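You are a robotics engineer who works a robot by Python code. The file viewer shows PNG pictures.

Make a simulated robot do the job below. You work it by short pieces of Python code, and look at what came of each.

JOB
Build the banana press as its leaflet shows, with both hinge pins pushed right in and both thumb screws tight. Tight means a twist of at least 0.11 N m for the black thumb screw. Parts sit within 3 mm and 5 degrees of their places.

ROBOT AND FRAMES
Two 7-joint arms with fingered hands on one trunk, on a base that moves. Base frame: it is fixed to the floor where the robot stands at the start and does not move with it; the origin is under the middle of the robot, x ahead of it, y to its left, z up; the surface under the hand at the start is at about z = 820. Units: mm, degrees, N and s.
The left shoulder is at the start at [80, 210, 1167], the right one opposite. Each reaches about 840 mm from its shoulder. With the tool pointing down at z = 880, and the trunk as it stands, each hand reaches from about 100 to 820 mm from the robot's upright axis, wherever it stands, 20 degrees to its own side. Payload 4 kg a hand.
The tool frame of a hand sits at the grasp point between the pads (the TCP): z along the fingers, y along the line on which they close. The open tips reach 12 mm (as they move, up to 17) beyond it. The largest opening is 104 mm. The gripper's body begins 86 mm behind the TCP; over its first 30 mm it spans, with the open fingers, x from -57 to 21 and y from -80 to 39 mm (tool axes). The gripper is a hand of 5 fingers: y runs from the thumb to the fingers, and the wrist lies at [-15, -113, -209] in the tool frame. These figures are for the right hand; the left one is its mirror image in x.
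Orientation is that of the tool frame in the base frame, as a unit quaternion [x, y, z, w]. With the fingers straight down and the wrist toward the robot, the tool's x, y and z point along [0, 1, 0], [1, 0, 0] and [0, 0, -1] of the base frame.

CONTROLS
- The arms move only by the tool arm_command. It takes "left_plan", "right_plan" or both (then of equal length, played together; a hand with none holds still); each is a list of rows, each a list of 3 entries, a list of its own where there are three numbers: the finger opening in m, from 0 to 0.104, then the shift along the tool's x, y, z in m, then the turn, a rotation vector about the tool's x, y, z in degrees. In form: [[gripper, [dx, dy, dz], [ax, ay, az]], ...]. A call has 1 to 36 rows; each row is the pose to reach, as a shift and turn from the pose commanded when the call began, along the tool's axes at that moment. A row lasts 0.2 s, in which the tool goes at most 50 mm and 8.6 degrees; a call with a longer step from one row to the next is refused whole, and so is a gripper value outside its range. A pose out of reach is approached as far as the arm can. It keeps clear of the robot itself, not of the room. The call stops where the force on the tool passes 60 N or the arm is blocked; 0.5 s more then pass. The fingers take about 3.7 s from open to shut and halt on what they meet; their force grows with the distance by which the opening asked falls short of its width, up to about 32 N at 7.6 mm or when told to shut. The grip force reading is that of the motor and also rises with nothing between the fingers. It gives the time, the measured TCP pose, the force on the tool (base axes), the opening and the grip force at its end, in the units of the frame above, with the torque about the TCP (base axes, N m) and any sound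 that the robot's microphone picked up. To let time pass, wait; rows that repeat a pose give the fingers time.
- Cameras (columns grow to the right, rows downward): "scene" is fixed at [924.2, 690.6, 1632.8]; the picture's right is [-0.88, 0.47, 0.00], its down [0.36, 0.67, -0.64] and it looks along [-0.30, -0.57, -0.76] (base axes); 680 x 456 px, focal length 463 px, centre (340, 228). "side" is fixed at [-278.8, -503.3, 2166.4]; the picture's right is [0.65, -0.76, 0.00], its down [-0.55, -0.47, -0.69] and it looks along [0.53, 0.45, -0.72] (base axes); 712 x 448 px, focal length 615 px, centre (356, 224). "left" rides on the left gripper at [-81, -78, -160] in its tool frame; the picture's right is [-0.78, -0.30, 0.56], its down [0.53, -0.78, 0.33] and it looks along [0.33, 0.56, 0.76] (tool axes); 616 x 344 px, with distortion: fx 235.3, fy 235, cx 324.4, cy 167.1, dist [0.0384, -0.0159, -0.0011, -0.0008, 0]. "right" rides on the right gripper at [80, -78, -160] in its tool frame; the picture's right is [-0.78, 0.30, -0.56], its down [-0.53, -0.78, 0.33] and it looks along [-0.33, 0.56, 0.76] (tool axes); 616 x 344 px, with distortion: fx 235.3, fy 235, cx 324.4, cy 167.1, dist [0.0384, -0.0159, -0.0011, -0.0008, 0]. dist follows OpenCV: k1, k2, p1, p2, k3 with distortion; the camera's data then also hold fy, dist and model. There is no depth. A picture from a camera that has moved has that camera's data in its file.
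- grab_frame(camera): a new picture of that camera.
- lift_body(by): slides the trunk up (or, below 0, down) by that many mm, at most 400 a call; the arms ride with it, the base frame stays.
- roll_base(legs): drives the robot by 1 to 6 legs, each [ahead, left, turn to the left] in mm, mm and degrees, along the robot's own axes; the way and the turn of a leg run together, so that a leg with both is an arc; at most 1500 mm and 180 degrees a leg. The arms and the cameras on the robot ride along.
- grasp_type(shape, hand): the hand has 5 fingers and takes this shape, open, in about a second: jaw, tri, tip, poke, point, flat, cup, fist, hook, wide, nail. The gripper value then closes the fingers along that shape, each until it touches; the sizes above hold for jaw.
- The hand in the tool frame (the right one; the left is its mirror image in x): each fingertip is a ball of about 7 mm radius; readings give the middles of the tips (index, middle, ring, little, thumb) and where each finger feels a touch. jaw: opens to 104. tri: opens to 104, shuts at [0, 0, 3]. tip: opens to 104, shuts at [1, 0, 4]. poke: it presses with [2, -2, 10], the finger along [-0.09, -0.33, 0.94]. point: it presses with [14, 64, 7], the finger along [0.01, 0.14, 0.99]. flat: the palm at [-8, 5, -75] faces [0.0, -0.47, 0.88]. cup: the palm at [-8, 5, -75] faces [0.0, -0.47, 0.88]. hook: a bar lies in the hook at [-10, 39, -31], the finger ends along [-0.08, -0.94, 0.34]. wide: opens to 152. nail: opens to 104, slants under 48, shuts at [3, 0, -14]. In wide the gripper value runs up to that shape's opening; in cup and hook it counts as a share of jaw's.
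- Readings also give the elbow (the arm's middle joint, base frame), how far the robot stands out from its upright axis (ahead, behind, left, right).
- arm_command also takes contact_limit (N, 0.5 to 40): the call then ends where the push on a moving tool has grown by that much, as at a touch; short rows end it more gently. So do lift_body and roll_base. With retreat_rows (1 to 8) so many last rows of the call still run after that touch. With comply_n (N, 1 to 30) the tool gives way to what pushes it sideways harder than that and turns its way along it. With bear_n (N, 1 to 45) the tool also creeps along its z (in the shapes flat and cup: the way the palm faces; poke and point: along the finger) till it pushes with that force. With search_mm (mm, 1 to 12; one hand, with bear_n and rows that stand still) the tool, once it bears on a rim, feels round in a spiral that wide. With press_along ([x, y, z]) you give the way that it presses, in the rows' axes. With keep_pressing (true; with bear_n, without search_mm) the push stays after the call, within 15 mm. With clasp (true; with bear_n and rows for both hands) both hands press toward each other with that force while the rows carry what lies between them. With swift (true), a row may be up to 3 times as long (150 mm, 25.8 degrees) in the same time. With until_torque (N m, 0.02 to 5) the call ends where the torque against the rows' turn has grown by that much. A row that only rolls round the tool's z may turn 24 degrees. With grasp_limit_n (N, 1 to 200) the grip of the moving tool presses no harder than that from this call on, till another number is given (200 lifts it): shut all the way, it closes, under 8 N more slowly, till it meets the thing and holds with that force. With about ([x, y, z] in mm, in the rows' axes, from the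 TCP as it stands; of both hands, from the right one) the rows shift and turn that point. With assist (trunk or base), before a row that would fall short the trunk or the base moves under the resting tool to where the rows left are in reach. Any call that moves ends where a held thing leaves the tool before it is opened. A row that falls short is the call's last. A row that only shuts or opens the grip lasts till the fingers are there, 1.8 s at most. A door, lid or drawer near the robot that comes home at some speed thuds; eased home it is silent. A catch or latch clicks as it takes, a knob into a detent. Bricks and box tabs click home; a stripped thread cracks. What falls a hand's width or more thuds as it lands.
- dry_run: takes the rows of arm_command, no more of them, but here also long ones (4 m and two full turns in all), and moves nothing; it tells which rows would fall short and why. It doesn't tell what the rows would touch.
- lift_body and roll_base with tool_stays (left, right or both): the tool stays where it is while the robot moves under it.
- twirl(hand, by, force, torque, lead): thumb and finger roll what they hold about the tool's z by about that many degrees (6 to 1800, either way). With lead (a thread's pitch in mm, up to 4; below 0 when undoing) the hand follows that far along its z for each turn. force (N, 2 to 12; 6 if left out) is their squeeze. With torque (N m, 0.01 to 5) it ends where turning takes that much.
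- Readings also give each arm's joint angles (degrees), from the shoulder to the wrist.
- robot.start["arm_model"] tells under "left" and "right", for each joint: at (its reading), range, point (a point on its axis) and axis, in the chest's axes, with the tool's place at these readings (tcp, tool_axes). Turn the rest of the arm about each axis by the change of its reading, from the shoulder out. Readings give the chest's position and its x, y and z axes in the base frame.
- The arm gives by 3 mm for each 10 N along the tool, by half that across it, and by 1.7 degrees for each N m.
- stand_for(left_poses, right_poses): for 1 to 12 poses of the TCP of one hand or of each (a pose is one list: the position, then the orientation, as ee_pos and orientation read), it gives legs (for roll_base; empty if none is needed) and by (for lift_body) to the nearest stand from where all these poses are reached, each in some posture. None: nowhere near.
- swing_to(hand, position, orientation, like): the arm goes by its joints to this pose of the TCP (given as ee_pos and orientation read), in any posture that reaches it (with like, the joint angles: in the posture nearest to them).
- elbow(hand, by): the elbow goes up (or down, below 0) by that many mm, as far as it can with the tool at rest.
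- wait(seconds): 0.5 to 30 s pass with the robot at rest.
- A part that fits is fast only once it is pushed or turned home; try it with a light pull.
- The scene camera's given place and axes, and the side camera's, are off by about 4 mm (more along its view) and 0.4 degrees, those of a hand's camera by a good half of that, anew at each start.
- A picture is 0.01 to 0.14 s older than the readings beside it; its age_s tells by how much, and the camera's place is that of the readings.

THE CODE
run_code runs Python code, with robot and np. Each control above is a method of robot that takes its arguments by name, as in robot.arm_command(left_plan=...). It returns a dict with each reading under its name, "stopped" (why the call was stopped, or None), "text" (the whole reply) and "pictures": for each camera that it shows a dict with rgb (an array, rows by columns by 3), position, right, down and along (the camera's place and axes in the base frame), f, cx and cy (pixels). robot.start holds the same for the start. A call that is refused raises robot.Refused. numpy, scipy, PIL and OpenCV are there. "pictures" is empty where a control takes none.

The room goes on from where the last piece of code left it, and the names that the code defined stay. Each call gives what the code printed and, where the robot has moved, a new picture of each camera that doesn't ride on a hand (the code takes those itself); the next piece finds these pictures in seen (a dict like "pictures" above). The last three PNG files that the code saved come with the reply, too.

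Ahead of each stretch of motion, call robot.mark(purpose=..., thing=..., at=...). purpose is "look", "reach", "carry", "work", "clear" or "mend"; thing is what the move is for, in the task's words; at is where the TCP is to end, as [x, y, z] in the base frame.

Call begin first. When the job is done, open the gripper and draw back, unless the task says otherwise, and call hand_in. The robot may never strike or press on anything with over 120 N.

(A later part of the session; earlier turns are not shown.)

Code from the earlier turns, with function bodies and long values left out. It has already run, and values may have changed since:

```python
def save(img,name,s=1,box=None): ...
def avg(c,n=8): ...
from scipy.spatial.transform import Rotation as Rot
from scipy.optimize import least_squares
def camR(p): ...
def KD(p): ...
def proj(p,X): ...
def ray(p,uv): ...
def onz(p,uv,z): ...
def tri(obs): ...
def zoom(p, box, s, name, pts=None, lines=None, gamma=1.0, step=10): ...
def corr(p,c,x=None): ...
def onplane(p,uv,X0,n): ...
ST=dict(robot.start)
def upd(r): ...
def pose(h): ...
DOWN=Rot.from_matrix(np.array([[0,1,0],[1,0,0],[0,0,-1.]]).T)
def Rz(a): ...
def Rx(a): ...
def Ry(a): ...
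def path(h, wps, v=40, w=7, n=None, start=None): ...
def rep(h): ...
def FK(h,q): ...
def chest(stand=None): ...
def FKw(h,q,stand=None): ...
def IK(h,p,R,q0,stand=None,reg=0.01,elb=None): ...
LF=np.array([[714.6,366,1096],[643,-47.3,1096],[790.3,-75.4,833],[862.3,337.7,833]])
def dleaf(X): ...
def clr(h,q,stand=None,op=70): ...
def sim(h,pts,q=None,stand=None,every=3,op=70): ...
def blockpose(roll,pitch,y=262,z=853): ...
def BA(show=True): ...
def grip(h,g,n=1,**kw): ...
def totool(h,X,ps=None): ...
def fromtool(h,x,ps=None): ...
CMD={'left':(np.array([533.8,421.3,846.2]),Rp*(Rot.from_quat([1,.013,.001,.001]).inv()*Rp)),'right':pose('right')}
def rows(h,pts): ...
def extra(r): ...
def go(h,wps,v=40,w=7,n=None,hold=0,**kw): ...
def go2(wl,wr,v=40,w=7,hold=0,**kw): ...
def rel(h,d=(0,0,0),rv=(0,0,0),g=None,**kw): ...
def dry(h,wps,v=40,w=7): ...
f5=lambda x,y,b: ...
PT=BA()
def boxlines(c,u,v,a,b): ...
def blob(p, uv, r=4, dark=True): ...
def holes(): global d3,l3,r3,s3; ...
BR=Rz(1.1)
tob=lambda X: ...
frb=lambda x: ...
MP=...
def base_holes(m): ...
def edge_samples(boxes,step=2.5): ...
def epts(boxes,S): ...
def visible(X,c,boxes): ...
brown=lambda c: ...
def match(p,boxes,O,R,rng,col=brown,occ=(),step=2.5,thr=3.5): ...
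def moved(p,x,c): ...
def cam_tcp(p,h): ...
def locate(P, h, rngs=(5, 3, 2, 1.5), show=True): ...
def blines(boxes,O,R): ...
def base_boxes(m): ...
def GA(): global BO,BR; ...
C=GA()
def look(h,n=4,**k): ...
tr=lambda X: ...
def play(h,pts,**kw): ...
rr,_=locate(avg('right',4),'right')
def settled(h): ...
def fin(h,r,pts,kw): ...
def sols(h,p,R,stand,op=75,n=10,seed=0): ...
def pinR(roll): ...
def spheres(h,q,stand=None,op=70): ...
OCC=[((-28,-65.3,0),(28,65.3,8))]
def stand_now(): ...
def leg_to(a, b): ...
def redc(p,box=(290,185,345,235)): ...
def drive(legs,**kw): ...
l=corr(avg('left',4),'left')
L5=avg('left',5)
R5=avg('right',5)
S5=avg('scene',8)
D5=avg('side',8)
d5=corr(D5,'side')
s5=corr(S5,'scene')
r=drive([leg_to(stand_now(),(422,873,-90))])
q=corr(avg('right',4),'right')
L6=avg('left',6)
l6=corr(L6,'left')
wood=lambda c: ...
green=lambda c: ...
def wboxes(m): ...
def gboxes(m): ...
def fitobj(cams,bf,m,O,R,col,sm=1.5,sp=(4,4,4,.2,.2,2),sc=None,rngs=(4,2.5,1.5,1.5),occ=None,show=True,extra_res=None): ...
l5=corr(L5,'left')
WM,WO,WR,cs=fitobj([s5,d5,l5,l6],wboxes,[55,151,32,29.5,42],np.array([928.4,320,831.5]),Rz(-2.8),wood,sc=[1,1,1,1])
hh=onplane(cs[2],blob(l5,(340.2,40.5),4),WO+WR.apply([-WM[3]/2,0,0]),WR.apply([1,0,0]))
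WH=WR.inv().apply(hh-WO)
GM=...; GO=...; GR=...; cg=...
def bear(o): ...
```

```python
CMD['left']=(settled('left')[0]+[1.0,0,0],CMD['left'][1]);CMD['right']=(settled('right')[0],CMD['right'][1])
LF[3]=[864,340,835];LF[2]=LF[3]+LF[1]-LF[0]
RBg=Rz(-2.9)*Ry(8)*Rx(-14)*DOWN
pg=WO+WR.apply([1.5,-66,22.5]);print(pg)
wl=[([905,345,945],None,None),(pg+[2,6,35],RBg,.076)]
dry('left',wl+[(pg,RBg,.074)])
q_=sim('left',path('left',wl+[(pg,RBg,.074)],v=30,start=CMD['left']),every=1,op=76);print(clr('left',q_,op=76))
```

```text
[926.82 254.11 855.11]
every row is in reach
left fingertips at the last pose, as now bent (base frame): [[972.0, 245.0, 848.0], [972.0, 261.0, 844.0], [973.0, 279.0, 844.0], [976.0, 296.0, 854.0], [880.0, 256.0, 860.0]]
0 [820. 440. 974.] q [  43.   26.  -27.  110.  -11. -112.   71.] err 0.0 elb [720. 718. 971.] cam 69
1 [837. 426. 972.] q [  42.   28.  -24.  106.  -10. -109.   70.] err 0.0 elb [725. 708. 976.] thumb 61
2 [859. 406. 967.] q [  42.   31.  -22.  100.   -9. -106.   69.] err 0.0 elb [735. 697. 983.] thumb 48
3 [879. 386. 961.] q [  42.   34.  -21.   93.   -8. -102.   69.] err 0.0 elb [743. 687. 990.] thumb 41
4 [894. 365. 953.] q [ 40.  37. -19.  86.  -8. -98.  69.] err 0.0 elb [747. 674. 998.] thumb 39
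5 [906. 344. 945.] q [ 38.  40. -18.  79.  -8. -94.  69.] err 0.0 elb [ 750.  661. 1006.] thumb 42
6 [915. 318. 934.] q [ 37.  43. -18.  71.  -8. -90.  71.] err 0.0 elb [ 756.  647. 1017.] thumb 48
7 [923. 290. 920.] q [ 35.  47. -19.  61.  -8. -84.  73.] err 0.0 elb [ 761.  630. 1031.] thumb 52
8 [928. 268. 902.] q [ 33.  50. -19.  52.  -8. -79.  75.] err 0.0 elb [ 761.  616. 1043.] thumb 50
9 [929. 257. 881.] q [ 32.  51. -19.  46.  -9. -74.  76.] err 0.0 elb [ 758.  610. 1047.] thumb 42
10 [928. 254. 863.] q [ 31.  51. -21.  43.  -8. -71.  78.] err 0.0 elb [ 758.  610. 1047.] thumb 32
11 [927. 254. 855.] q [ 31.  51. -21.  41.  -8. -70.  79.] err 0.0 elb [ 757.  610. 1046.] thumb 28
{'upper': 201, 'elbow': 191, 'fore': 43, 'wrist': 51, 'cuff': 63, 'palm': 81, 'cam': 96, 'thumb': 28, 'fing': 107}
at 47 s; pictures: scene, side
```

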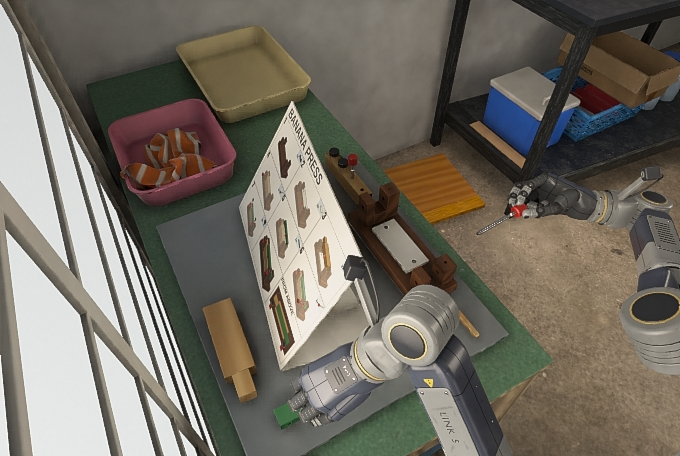

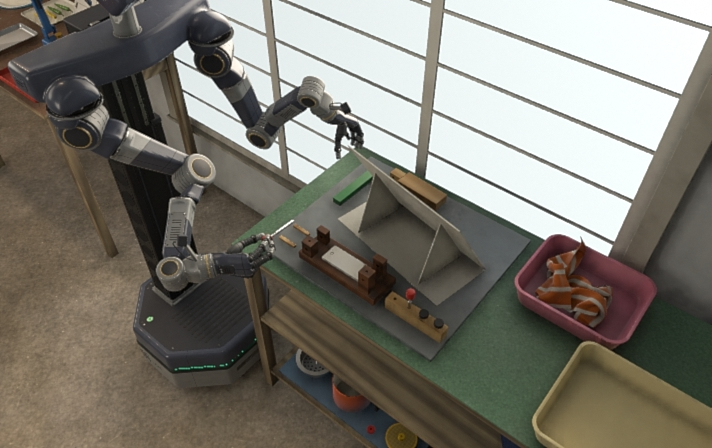

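```python
robot.mark(purpose="reach",thing="wooden press block",at=pg.tolist())
r=go('left',wl,v=35)
print(clr('left',ST['left_joint angles'],op=76))
L7=avg('left',6);l7=corr(L7,'left')
_,O_,R_,_=fitobj([l7],wboxes,WM,WO,WR,wood,sm=.01,sp=(3,3,3,.3,.3,1));print(O_+R_.apply([0,-66,15])-WO-WR.apply([0,-66,15]),np.degrees(R_.as_rotvec()))
zoom(l7,(0,0,616,344),2.5,'a.png',lines=blines(wboxes(WM),WO,WR),gamma=1,step=20)
q=corr(avg('right',3),'right');zoom(q,(240,160,350,260),6,'b.png',gamma=.7);print(ST['right_grasp_force'])
```

```text
left t 49.2 p [929.8 261.1 891.4] y [0.989, -0.048, -0.142] z [-0.149, -0.233, -0.961] F [1.0, 0.4, 0.7] T [0.02, 0.0, 0.01] open 77.7 gf 0.1 stop None
   settled-target [0.76 0.1  0.45] [0.04 0.19 0.27] q [34.2, 51.1, -23.2, 49.8, -5.7, -77.1, 76.9]
   > right_touch: [[4.5, 3.6, 3.4], [-8.0, 9.0, 4.2], -, -, [-2.3, -9.6, 2.9]]
{'upper': 208, 'elbow': 198, 'fore': 64, 'wrist': 73, 'cuff': 85, 'palm': 102, 'cam': 118, 'thumb': 49, 'fing': 116}
  cam 0 112 mad 0.22 [-0.  0. -0. -0. -0.  0.]
[ 0.68 -1.55  0.68] [ 0.2   0.2  -2.94]
12.1
at 49 s; pictures: scene, side, a.png, b.png
```

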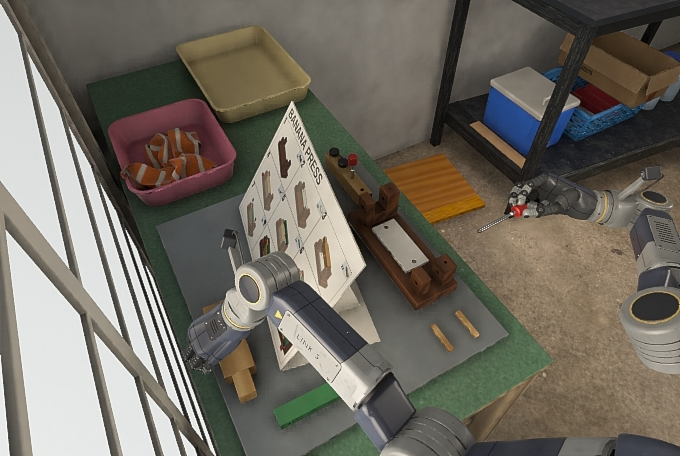

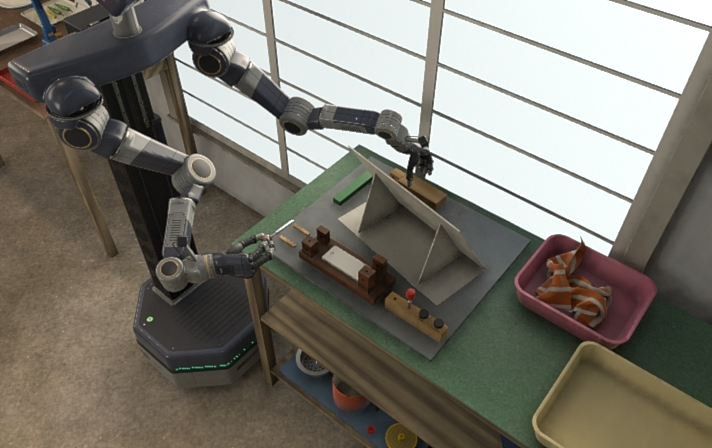

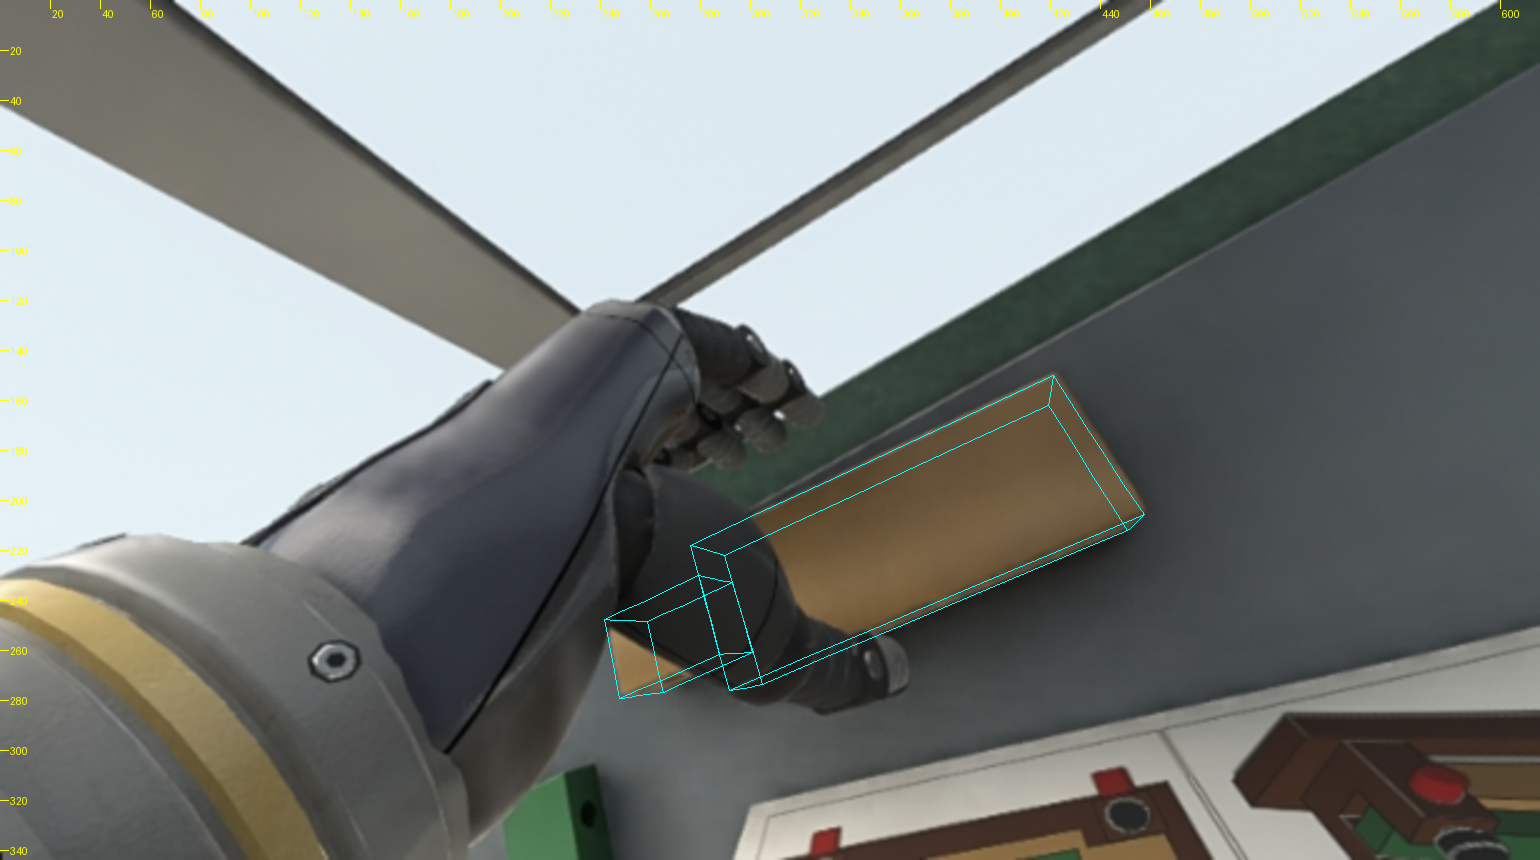

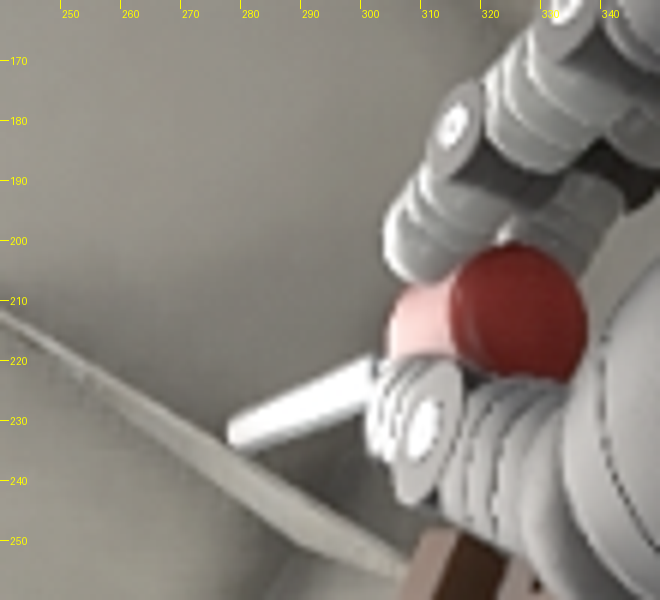

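```python
r=go('left',[(pg,RBg,.070)],v=20)
r=grip('left',0.0,2,grasp_limit_n=18)
L8=avg('left',5);l8=corr(L8,'left');s=corr(avg('scene',5),'scene');d=corr(avg('side',5),'side')
_,O_,R_,cs=fitobj([l8,s,d],wboxes,WM,WO,WR,wood,sm=.01,sp=(3,3,3,1,1,3),sc=[.01,1,1],rngs=(6,4,2.5,1.5));print(O_+R_.apply([0,-66,15])-WO-WR.apply([0,-66,15]),np.degrees(R_.as_rotvec()))
tp=settled('left');WT=(totool('left',O_,tp),tp[1].inv()*R_)
zoom(l8,(180,100,616,344),3.5,'a.png',lines=blines(wboxes(WM),O_,R_),gamma=.8,step=20)
```

```text
left t 50.4 p [929.2 253.6 855.8] y [0.989, -0.048, -0.141] z [-0.148, -0.234, -0.961] F [0.3, -0.2, -0.3] T [0.04, -0.03, -0.02] open 69.8 gf 0.0 stop None
   settled-target [ 0.76 -1.07  0.8 ] [-0.01 -0.    0.16] q [32.4, 50.8, -23.3, 43.1, -6.7, -70.9, 79.5]
   > right_touch: [[4.0, 3.9, 2.5], [-7.7, 9.6, 3.4], -, -, [-2.1, -10.4, 3.7]]
left t 52.2 p [929.5 253.7 855.6] y [0.989, -0.047, -0.139] z [-0.146, -0.233, -0.961] F [0.5, -1.1, 0.0] T [0.02, -0.04, -0.06] open 48.8 gf 18.0 stop None
[[-6.0, 31.4, 4.1], [11.4, 30.8, 3.6], [26.8, 31.3, 0.0], [43.5, 28.8, -12.2], [-1.0, -34.9, 2.9]] ['left_touch: [[-5.7, 25.9, 4.2], [10.6, 26.6, 4.1], [26.7, 26.0, 1.1], [42.5, 23.6, -11.3], [-0.3, -30.2, 2.4]]', 'right_touch: [[4.2, 3.8, 3.1], [-7.7, 10.3, 3.9], -, -, [-1.5, -10.6, 3.1]]']
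  cam 0 114 mad 0.17 [-0.  0. -0. -0. -0.  0.]
  cam 1 188 mad 0.12 [ 2.27 -1.12  0.5   0.09 -0.   -0.18]
  cam 2 175 mad 0.23 [ 0.29 -0.72 -0.27 -0.03  0.05 -0.04]
[ 1.57 -1.47  0.23] [ 0.1   1.02 -0.62]
at 52 s; pictures: scene, side, a.png
```

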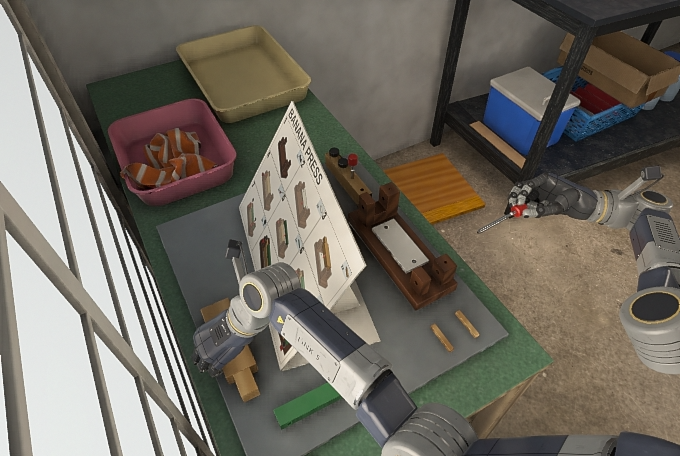

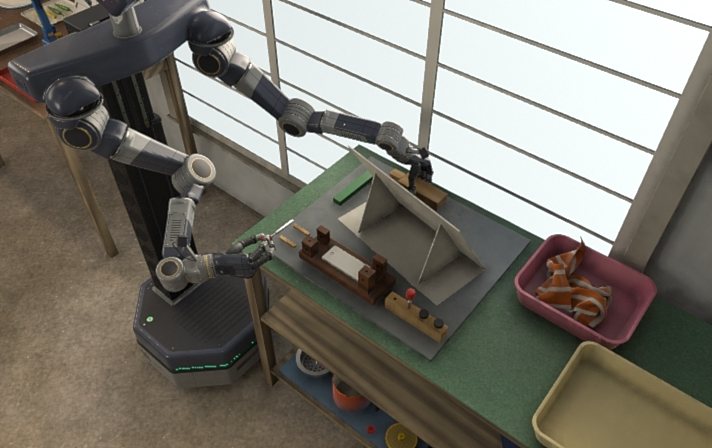

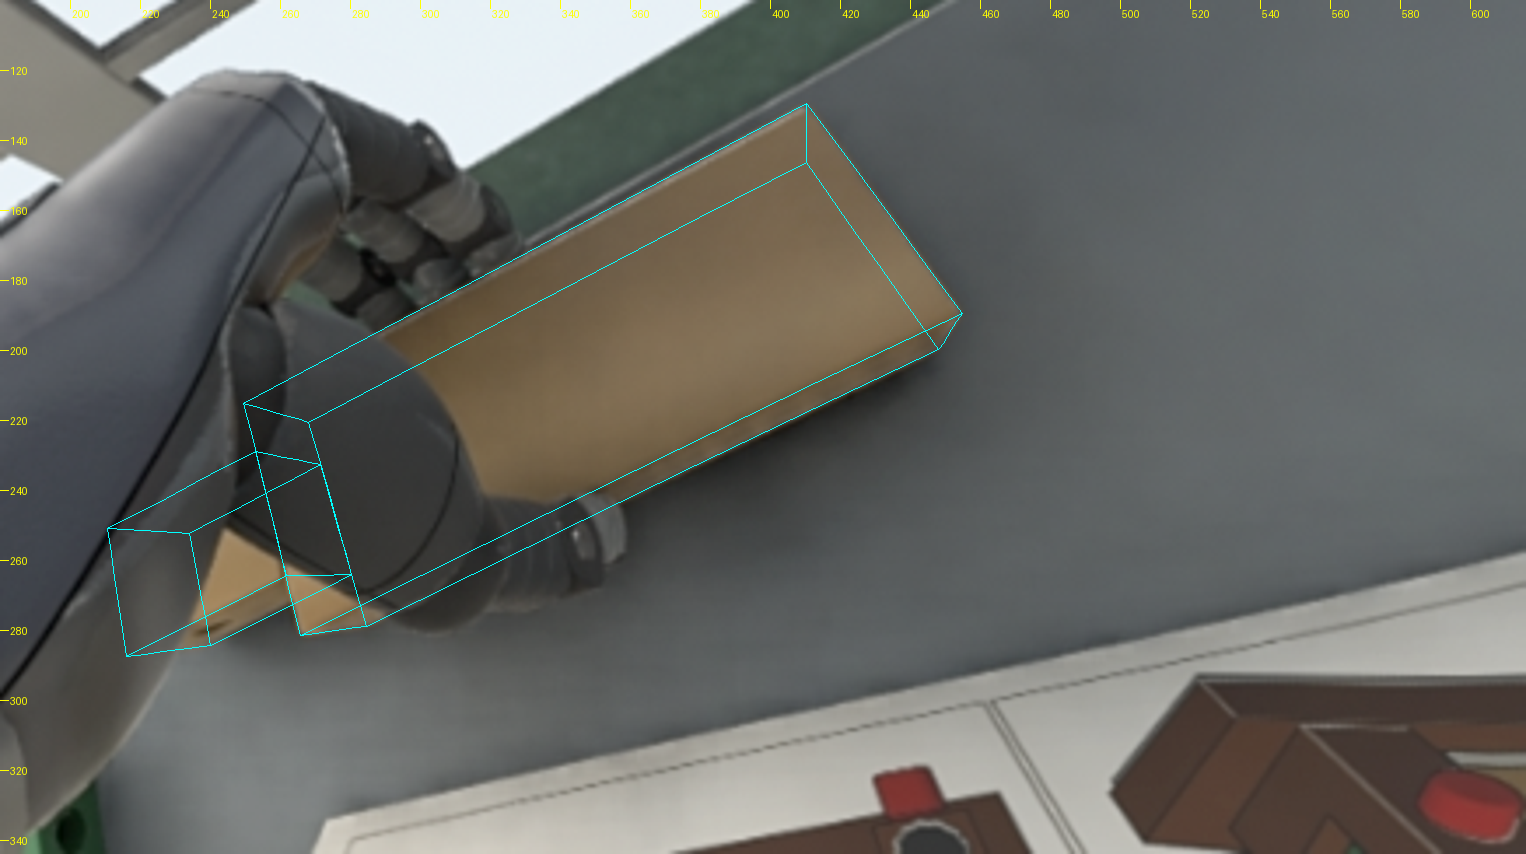

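```python
q=corr(avg('right',5),'right');tp=settled('right')
pp=[fromtool('right',v,tp) for v in([-6,0,-5],[-6,0,16],[-13,0,100])]
zoom(q,(260,185,350,255),12,'a.png',pts=pp,gamma=1)
zoom(s,(465,185,545,245),14,'b.png',pts=pp,gamma=1)
zoom(d,(245,210,305,260),16,'c.png',pts=pp,gamma=1)
```

```text
at 52 s; pictures: a.png, b.png, c.png
```

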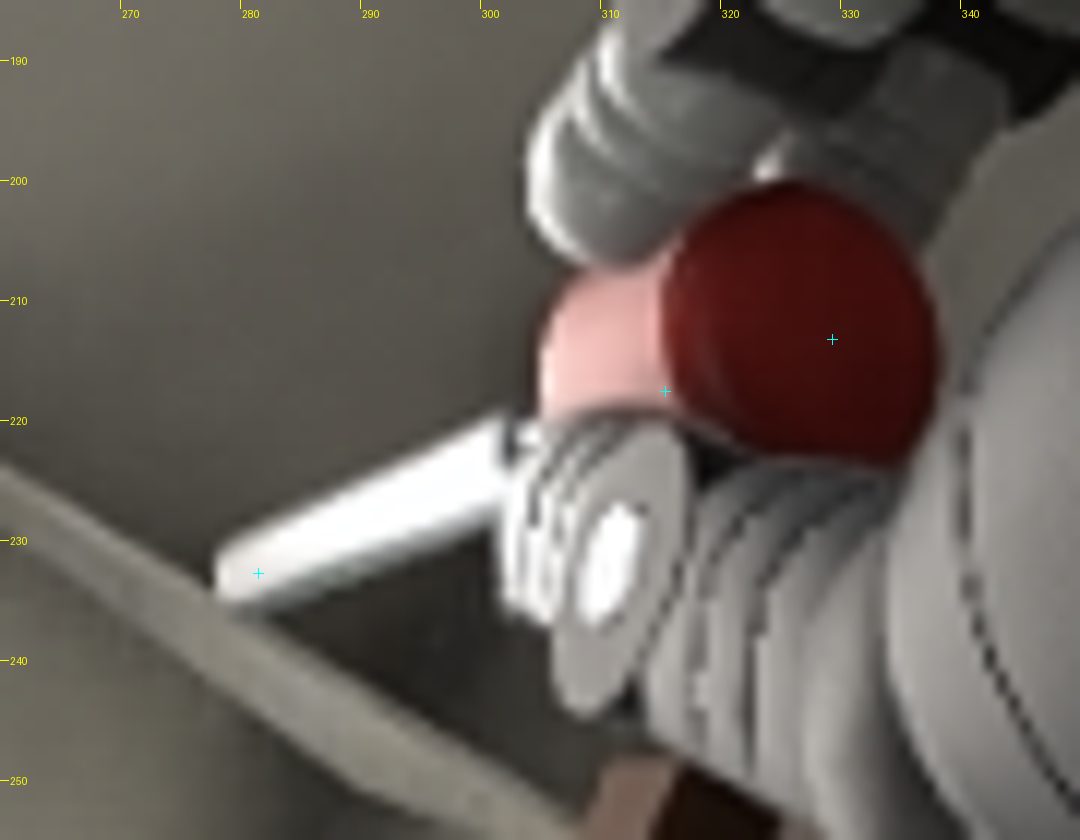

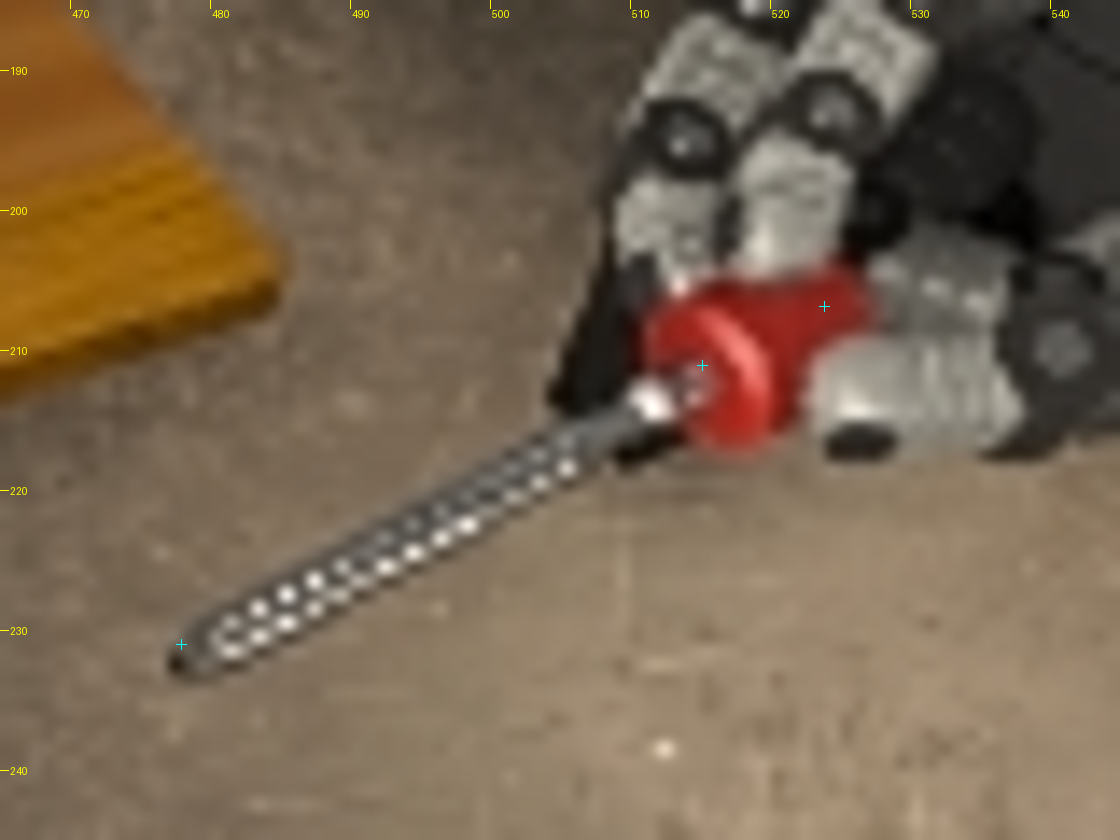

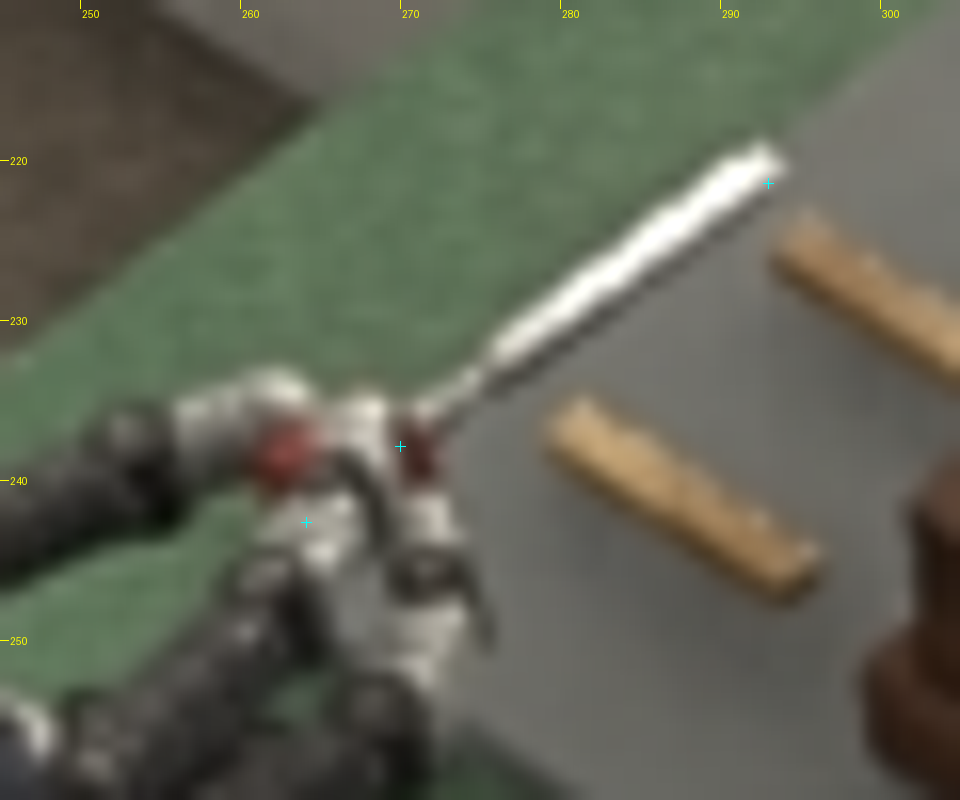

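```python
T_,e=tri([(q,(279.8,233.3)),(s,(477.3,232.5)),(d,(293.6,220.3))]);print(totool('right',T_,tp),e)
H_,e=tri([(q,(315.0,216.7)),(s,(515,212.2)),(d,(270.6,236.6))]);print(totool('right',H_,tp),e)
PTIP=totool('right',T_,tp);PH=totool('right',H_,tp);PA=(PTIP-PH)/np.linalg.norm(PTIP-PH);print(PA,np.linalg.norm(PTIP-PH))
def align(a,b):
    c=np.cross(a,b);return Rot.from_rotvec(c/np.linalg.norm(c)*np.arctan2(np.linalg.norm(c),a@b))
ex=BR.apply([1,0,0]);ey=BR.apply([0,1,0])
HA=frb(base_holes(MP)['An_hp']);HB=frb(base_holes(MP)['Bn_hp']);vA=(MP['vA0']+MP['vA1'])/2;vB=(MP['vB0']+MP['vB1'])/2
Rr=pinR(80);Rr=align(Rr.apply(PA),ex)*Rr
pr=HA-ex*22-Rr.apply(PTIP);print(pr)
def hand_for(O,R,T):
    Rh=R*T[1].inv();return O-Rh.apply(T[0]),Rh
pl,Rl=hand_for(frb((0,vA-29.1+5,MP['hA']+7)),BR,WT);print(pl)
p0=CMD['left'][0]
wl=[(p0+[2,6,35],None,None),([915,420,905],None,None),([820,495,910],Rl,None),([660,490,930],None,None),([560,430,960],None,None),(pl+[0,40,14],None,None),(pl,None,None)]
wr=[(pr+[-5,0,40],Rr,None),(pr,Rr,None)]
dry('left',wl);dry('right',wr)
pts=path('left',wl,start=CMD['left']);sim('left',pts,every=2,op=52)
cor=np.array([(x,y,z) for x in(-28,28) for y in(-152,-100,-50,0,43) for z in(0,30)])
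print([int(dleaf(p+R.apply(WT[0]+WT[1].apply(cor))).min()) for p,R,g in pts])
sim('right',path('right',wr+[(pr+ex*106,Rr,None)],start=CMD['right']),every=2,op=22);
```

```text
[-12.46  -1.29 103.41] [[-0.3, 0.7], [-0.3, -0.4], [-0.1, 0.1]]
[-5.4  -0.53 18.23] [[-1.6, 1.6], [-0.4, -0.7], [-0.1, 0.6]]
[-0.08 -0.01  1.  ] 85.47995888454176
[363.21 321.42 896.55]
[537.35 234.61 943.17]
every row is in reach
left fingertips at the last pose, as now bent (base frame): [[568.0, 227.0, 938.0], [568.0, 243.0, 934.0], [568.0, 260.0, 934.0], [567.0, 278.0, 942.0], [503.0, 233.0, 946.0]]
every row is in reach
right fingertips at the last pose, as now bent (base frame): [[366.0, 317.0, 906.0], [369.0, 306.0, 891.0], [300.0, 320.0, 866.0], [297.0, 319.0, 854.0], [367.0, 337.0, 894.0]]
0 [928. 255. 870.] q [ 32.  51. -22.  44.  -7. -72.  78.] err 0.0 elb [ 761.  611. 1047.] thumb 45
2 [928. 287. 897.] q [ 34.  46. -17.  58. -10. -80.  73.] err 0.0 elb [ 754.  630. 1027.] thumb 54
4 [921. 377. 903.] q [ 39.  31. -13.  83. -12. -88.  64.] err 0.0 elb [727. 691. 982.] thumb 53
6 [900. 448. 907.] q [ 41.  19. -10. 100. -14. -92.  58.] err 0.0 elb [691. 737. 959.] cam 96
8 [830. 494. 909.] q [ 37.   6. -14. 115. -21. -96.  64.] err 0.0 elb [646. 788. 949.] cam 79
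10 [756. 494. 916.] q [  28.    3.  -21.  120.  -28. -104.   76.] err 0.0 elb [640. 801. 949.] cam 66
12 [678. 491. 927.] q [  -0.    5.  -12.  120.  -34. -114.   88.] err 0.0 elb [640. 786. 949.] cam 103
14 [603. 471. 946.] q [ -63.   20.   44.  113.  -53. -114.   86.] err 0.0 elb [548. 764. 963.] palm 142
16 [557. 421. 960.] q [ -64.   36.   47.  100.  -63. -108.   85.] err 0.0 elb [481. 733. 999.] palm 138
18 [542. 346. 959.] q [-56.  49.  50.  82. -69. -98.  87.] err 0.0 elb [ 448.  685. 1042.] palm 133
20 [537. 266. 956.] q [-47.  63.  58.  59. -80. -87.  92.] err 0.0 elb [ 433.  626. 1104.] palm 127
22 [537. 235. 943.] q [-42.  67.  60.  47. -84. -82.  97.] err 0.0 elb [ 443.  600. 1123.] palm 128
[40, 49, 51, 49, 46, 43, 34, 45, 59, 61, 63, 78, 101, 123, 144, 162, 170, 172, 172, 169, 165, 166, 167]
0 [ 365.  337. 1008.] q [ -39.   48.  101.   77.   41. -103.  -21.] err 0.0 elb [ 376.  628. 1053.] fing 333
2 [358. 322. 943.] q [ -28.   45.  102.   55.   41. -100.  -36.] err 0.0 elb [ 335.  610. 1040.] fing 358
4 [379. 322. 897.] q [-24.  43. 102.  42.  38. -95. -45.] err 0.0 elb [ 318.  610. 1031.] fing 361
6 [454. 323. 896.] q [-36.  44. 107.  43.  41. -88. -48.] err 0.0 elb [ 357.  629. 1039.] fing 297
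7 [469. 323. 896.] q [-38.  44. 108.  42.  42. -87. -49.] err 0.0 elb [ 363.  633. 1039.] fing 284
at 52 s; pictures: scene, side
```

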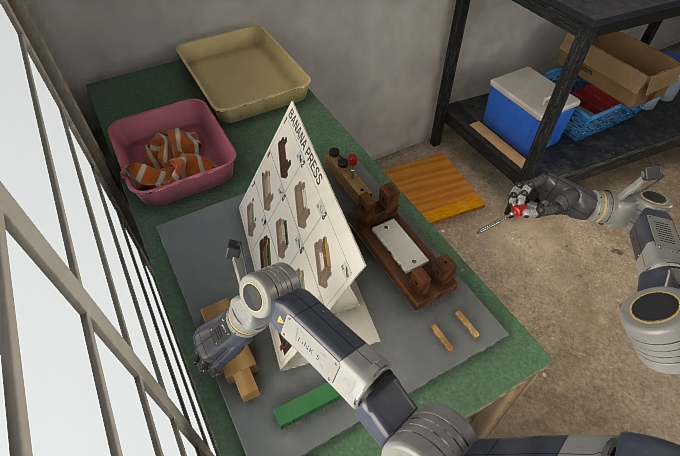

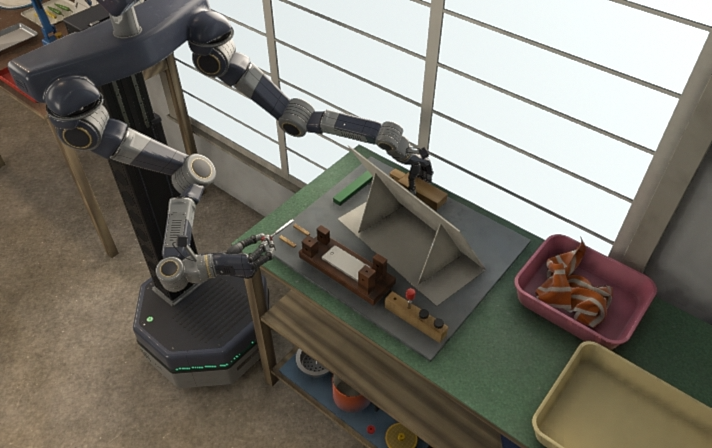

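```python
wl1=[(p0+[3,6,35],None,None),([920,420,900],None,None),([825,497,903],Rl,None),([690,480,905],None,None),([615,420,915],None,None)]
pts=path('left',wl1,start=CMD['left']);q_=sim('left',pts,every=2,op=52)
print([int(dleaf(p+R.apply(WT[0]+WT[1].apply(cor))).min()) for p,R,g in pts])
robot.mark(purpose="carry",thing="wooden press block",at=(pl-[0,5,44]).tolist())
r=go2(wl1,wr)
print(ST['left_elbow'],ST['right_elbow'])
q,tp=look('right')
zoom(q,(0,0,616,344),2.5,'a.png',pts=[HA,fromtool('right',PTIP,tp)],gamma=.7,step=20)
```

```text
0 [928. 255. 870.] q [ 32.  51. -22.  44.  -7. -72.  78.] err 0.0 elb [ 762.  610. 1047.] thumb 45
2 [929. 285. 895.] q [ 35.  47. -19.  57.  -9. -79.  74.] err 0.0 elb [ 759.  630. 1029.] thumb 54
4 [925. 371. 899.] q [ 41.  32. -16.  80. -11. -86.  65.] err 0.0 elb [733. 690. 985.] thumb 51
6 [910. 442. 901.] q [ 43.  20. -11.  97. -13. -90.  58.] err 0.0 elb [697. 734. 961.] thumb 96
8 [845. 493. 903.] q [ 41.   7. -15. 113. -19. -94.  62.] err 0.0 elb [649. 786. 949.] cam 84
10 [774. 494. 904.] q [ 33.   2. -22. 118. -26. -99.  73.] err 0.0 elb [636. 806. 949.] cam 65
12 [699. 482. 905.] q [  22.    4.  -29.  117.  -31. -108.   88.] err 0.0 elb [645. 796. 949.] cam 82
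14 [638. 446. 911.] q [  -3.   13.  -17.  108.  -32. -115.   98.] err 0.0 elb [640. 745. 953.] cam 114
16 [615. 420. 915.] q [ -13.   19.   -8.  102.  -33. -115.   99.] err 0.0 elb [622. 718. 959.] palm 116
[40, 50, 51, 49, 47, 46, 38, 43, 58, 65, 61, 72, 91, 111, 129, 139, 143]
left t 56.8 p [616.2 419.3 916.5] y [0.993, -0.019, -0.12] z [-0.121, -0.241, -0.963] F [-0.1, -0.3, -1.7] T [-0.01, 0.03, -0.02] open 47.9 gf 18.2 stop None
   settled-target [ 0.76 -1.93  0.32] [-0.16 -0.12 -0.05] q [-14.2, 18.6, -6.7, 102.6, -34.2, -115.2, 98.0]
right t 56.8 p [362.1 320.6 897.7] y [0.01, -0.985, 0.17] z [0.996, 0.024, 0.08] F [-0.3, -0.6, -0.7] T [-0.01, 0.02, 0.03] open 10.8 gf 12.0 stop None
   settled-target [ 0.12 -0.35  0.56] [ 0.08  0.01 -0.01] q [-22.2, 40.2, 96.3, 42.7, 43.7, -95.9, -42.3]
   > left_touch: [[-6.5, 26.9, 5.1], [10.9, 25.6, 4.3], [26.7, 26.3, 1.1], [43.2, 24.5, -12.0], [-1.0, -31.1, 2.1]]
   > right_touch: [[4.0, 4.4, 2.6], [-8.4, 9.9, 4.0], -, -, [-2.6, -10.0, 3.2]]
[617.2, 720.4, 959.8] [308.1, 617.7, 1021.7]
locate right [-1.26 -0.32 -1.41 -0.25 -0.28  0.2 ] n 461 mad px 0.18
tcp [362.07 320.75 895.71] in base [-172.8   104.03   30.  ] cmd-true [1.14 0.68 0.84] [ 0.17  0.26 -0.19]
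at 57 s; pictures: scene, side, a.png
```

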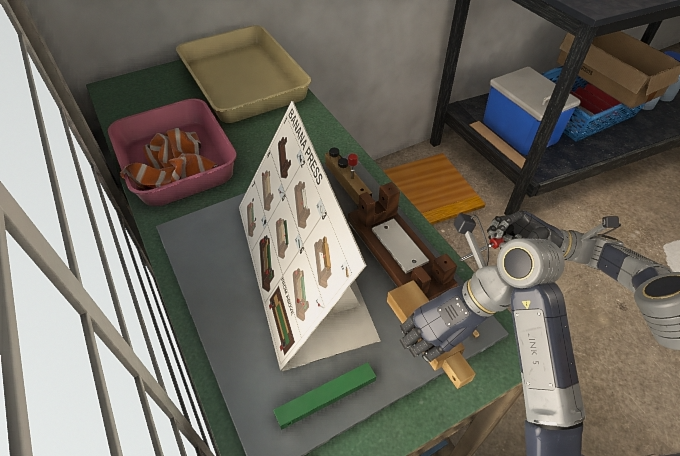

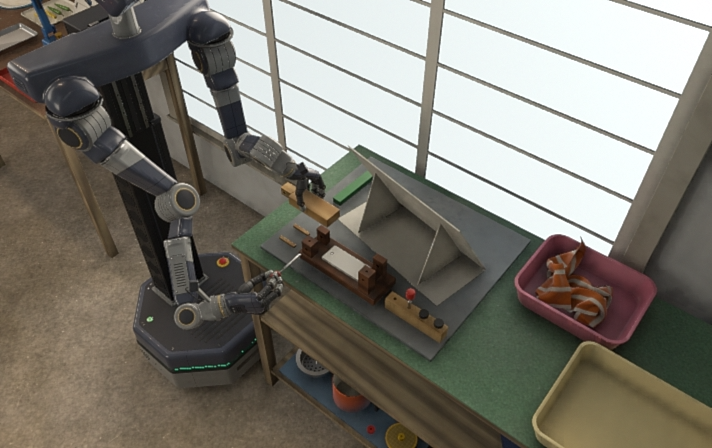

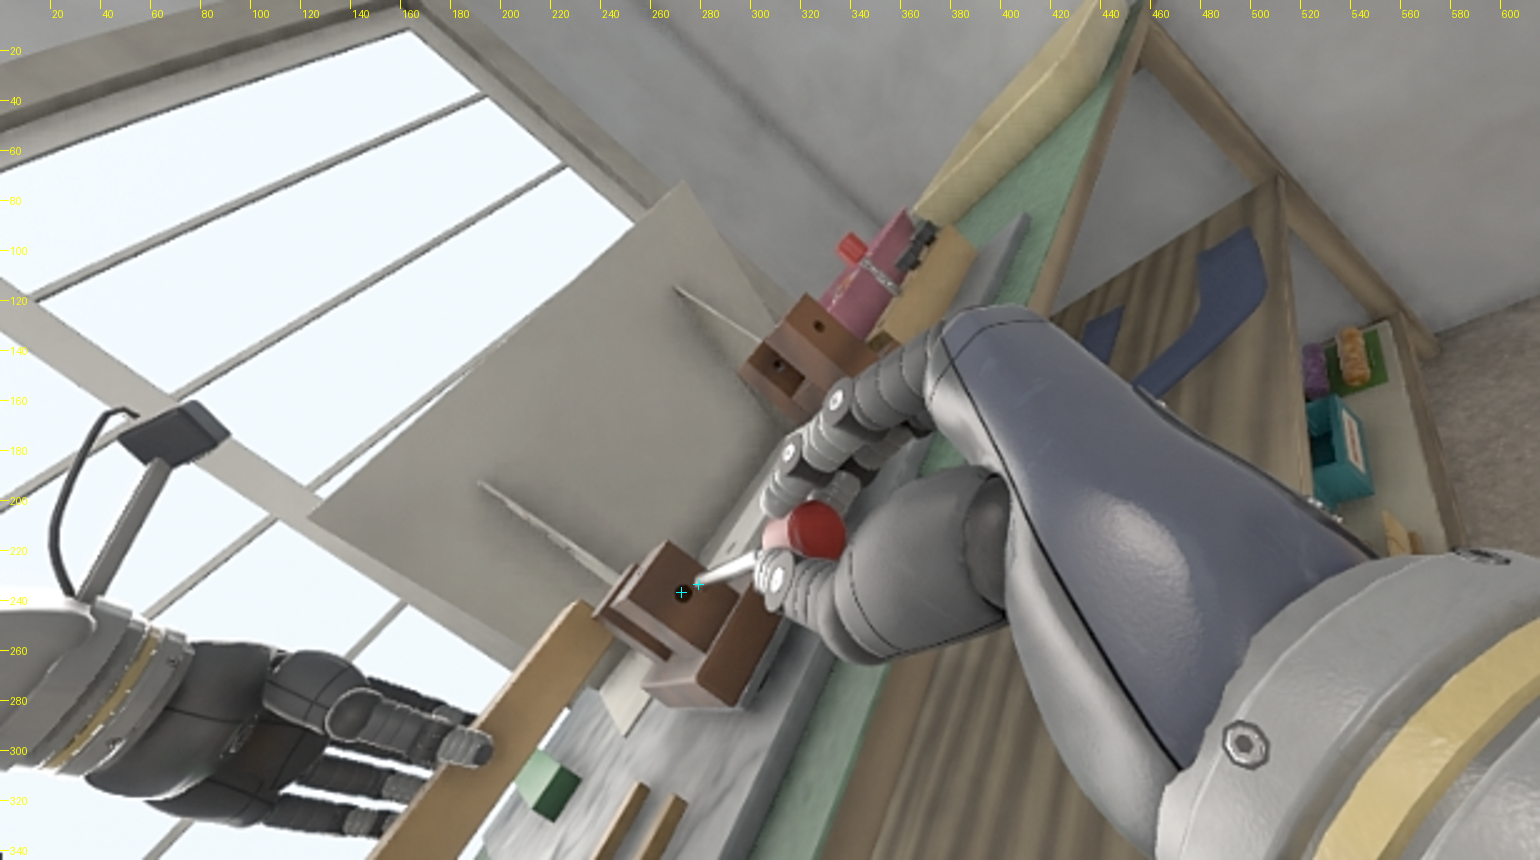

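```python
R9=avg('right',6);L9=avg('left',6);S9=avg('scene',6);D9=avg('side',6)
l9,tp=locate(L9,'left');r9,_=locate(R9,'right');s9=corr(S9,'scene');d9=corr(D9,'side')
def held(T,tp): return tp[0]+tp[1].apply(T[0]),tp[1]*T[1]
wood=lambda c:(c[...,0]>c[...,1]*1.08)&(c[...,0]>c[...,2]*1.35)&((c[...,1]-c[...,2])>.85*(c[...,0]-c[...,1]))
brown2=lambda c:(c[...,0]>c[...,1]*1.15)&(c[...,0]>c[...,2]*1.25)&((c[...,1]-c[...,2])<.9*(c[...,0]-c[...,1]))
m_,O_,R_,cs=fitobj([l9,r9,s9,d9],wboxes,WM,*held(WT,tp),wood,sm=.7,sp=(3,3,3,2,2,2),sc=[.3,.3,.5,.5],rngs=(6,4,2.5,1.5))
print(m_,np.degrees(R_.as_rotvec()));WT=(totool('left',O_,tp),tp[1].inv()*R_)
pl,Rl=hand_for(frb((0,vA-29.1+5,MP['hA']+6)),BR,WT);print(pl)
wl=[([592,392,945],None,None),(pl+[6,70,10],Rl,None),(pl+[0,10,5],None,None),(pl,None,None)]
r=go('left',wl,v=35,hold=1)
def measure_block(show=True,sm=.01):
    global WT,cs,tpl,tpr,l,rr,s,d,OCC
    tp=settled('left');O,R=held(WT,tp);o=tob(O)
    OCC=[((-28,-65.3,0),(28,65.3,8))]+[(np.array(lo)+o-1,np.array(hi)+o+1) for lo,hi in wboxes(WM)]
    l,tpl=locate(avg('left',5),'left');rr,tpr=locate(avg('right',5),'right');s=corr(avg('scene',5),'scene');d=corr(avg('side',5),'side')
    m_,O_,R_,cs=fitobj([l,rr,s,d],wboxes,WM,*held(WT,tpl),wood,sm=sm,sp=(2,2,2,1,1,1),sc=[.1,.1,.5,.5],rngs=(4,2.5,1.5),occ=base_boxes(MP))
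    WT=(totool('left',O_,tpl),tpl[1].inv()*R_)
    print(m_,'hole centre in base',tob(O_+R_.apply([0,WH[1],WH[2]])),'free end bottom',tob(O_+R_.apply([0,-WM[1],0])),'rot',np.degrees((BR.inv()*R_).as_rotvec()))
    return O_,R_
WH=np.array([0,29.1,15.4])
O_,R_=measure_block(sm=.7)
ls=blines(wboxes(WM),O_,R_);hp=[O_+R_.apply([-15,WH[1],WH[2]]),HA]
zoom(cs[1],(190,140,340,290),8,'a.png',lines=ls,pts=hp,gamma=.7)
zoom(cs[0],(180,100,616,344),3.5,'b.png',lines=ls,pts=hp,gamma=.7,step=20)
```

```text
locate left [-0.58 -0.43 -0.79  0.16  0.18 -0.49] n 238 mad px 0.34
locate right [-1.29 -0.33 -1.46 -0.25 -0.3   0.2 ] n 455 mad px 0.18
  cam 0 102 mad 0.45 [-0.18  0.37 -0.09 -0.   -0.    0.03]
  cam 1 75 mad 0.38 [ 0.02 -0.08  0.26 -0.01 -0.01  0.  ]
  cam 2 202 mad 0.20 [ 0.5  -0.29 -0.07 -0.    0.01 -0.05]
  cam 3 208 mad 0.22 [-0.01 -0.58 -0.41  0.03  0.01 -0.03]
[ 54.7  152.09  30.63  29.02  43.11] [ 0.53  1.16 -0.  ]
[538.15 232.59 940.94]
left t 59.0 p [538.9 232.1 940.8] y [0.995, -0.012, -0.102] z [-0.102, -0.248, -0.963] F [0.2, 0.6, -2.3] T [-0.01, -0.01, 0.0] open 47.6 gf 17.6 stop None
   settled-target [-0.95 -0.7  -0.17] [-0.01  0.12 -0.11] q [-25.4, 56.3, 9.4, 47.2, -42.2, -98.5, 106.1]
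   > left_touch: [[-5.9, 26.2, 4.9], [10.9, 25.8, 4.2], [26.8, 26.2, 1.4], [43.1, 23.7, -11.8], [0.0, -31.5, 2.1]]
   > right_touch: [[4.1, 4.6, 3.4], [-9.1, 10.0, 3.7], -, -, [-1.9, -9.8, 3.4]]
locate left [-0.12  0.42 -0.72  0.06  0.05 -0.04] n 400 mad px 0.20
locate right [-1.38 -0.19 -1.34 -0.26 -0.22  0.2 ] n 382 mad px 0.22
  cam 0 108 mad 0.22 [-0.01  0.04 -0.    0.   -0.    0.  ]
  cam 1 189 mad 0.29 [-0.01 -0.03  0.   -0.    0.    0.  ]
  cam 2 200 mad 0.21 [ 0.27 -0.22  0.06  0.03  0.    0.03]
  cam 3 188 mad 0.31 [ 0.18 -0.01  0.11  0.04  0.   -0.05]
[ 55.01 152.26  30.93  29.31  43.16] hole centre in base [ -0.38 107.92  67.39] free end bottom [ -0.62 -72.87  51.33] rot [ 0.21 -0.42 -0.11]
at 59 s; pictures: scene, side, a.png, b.png
```

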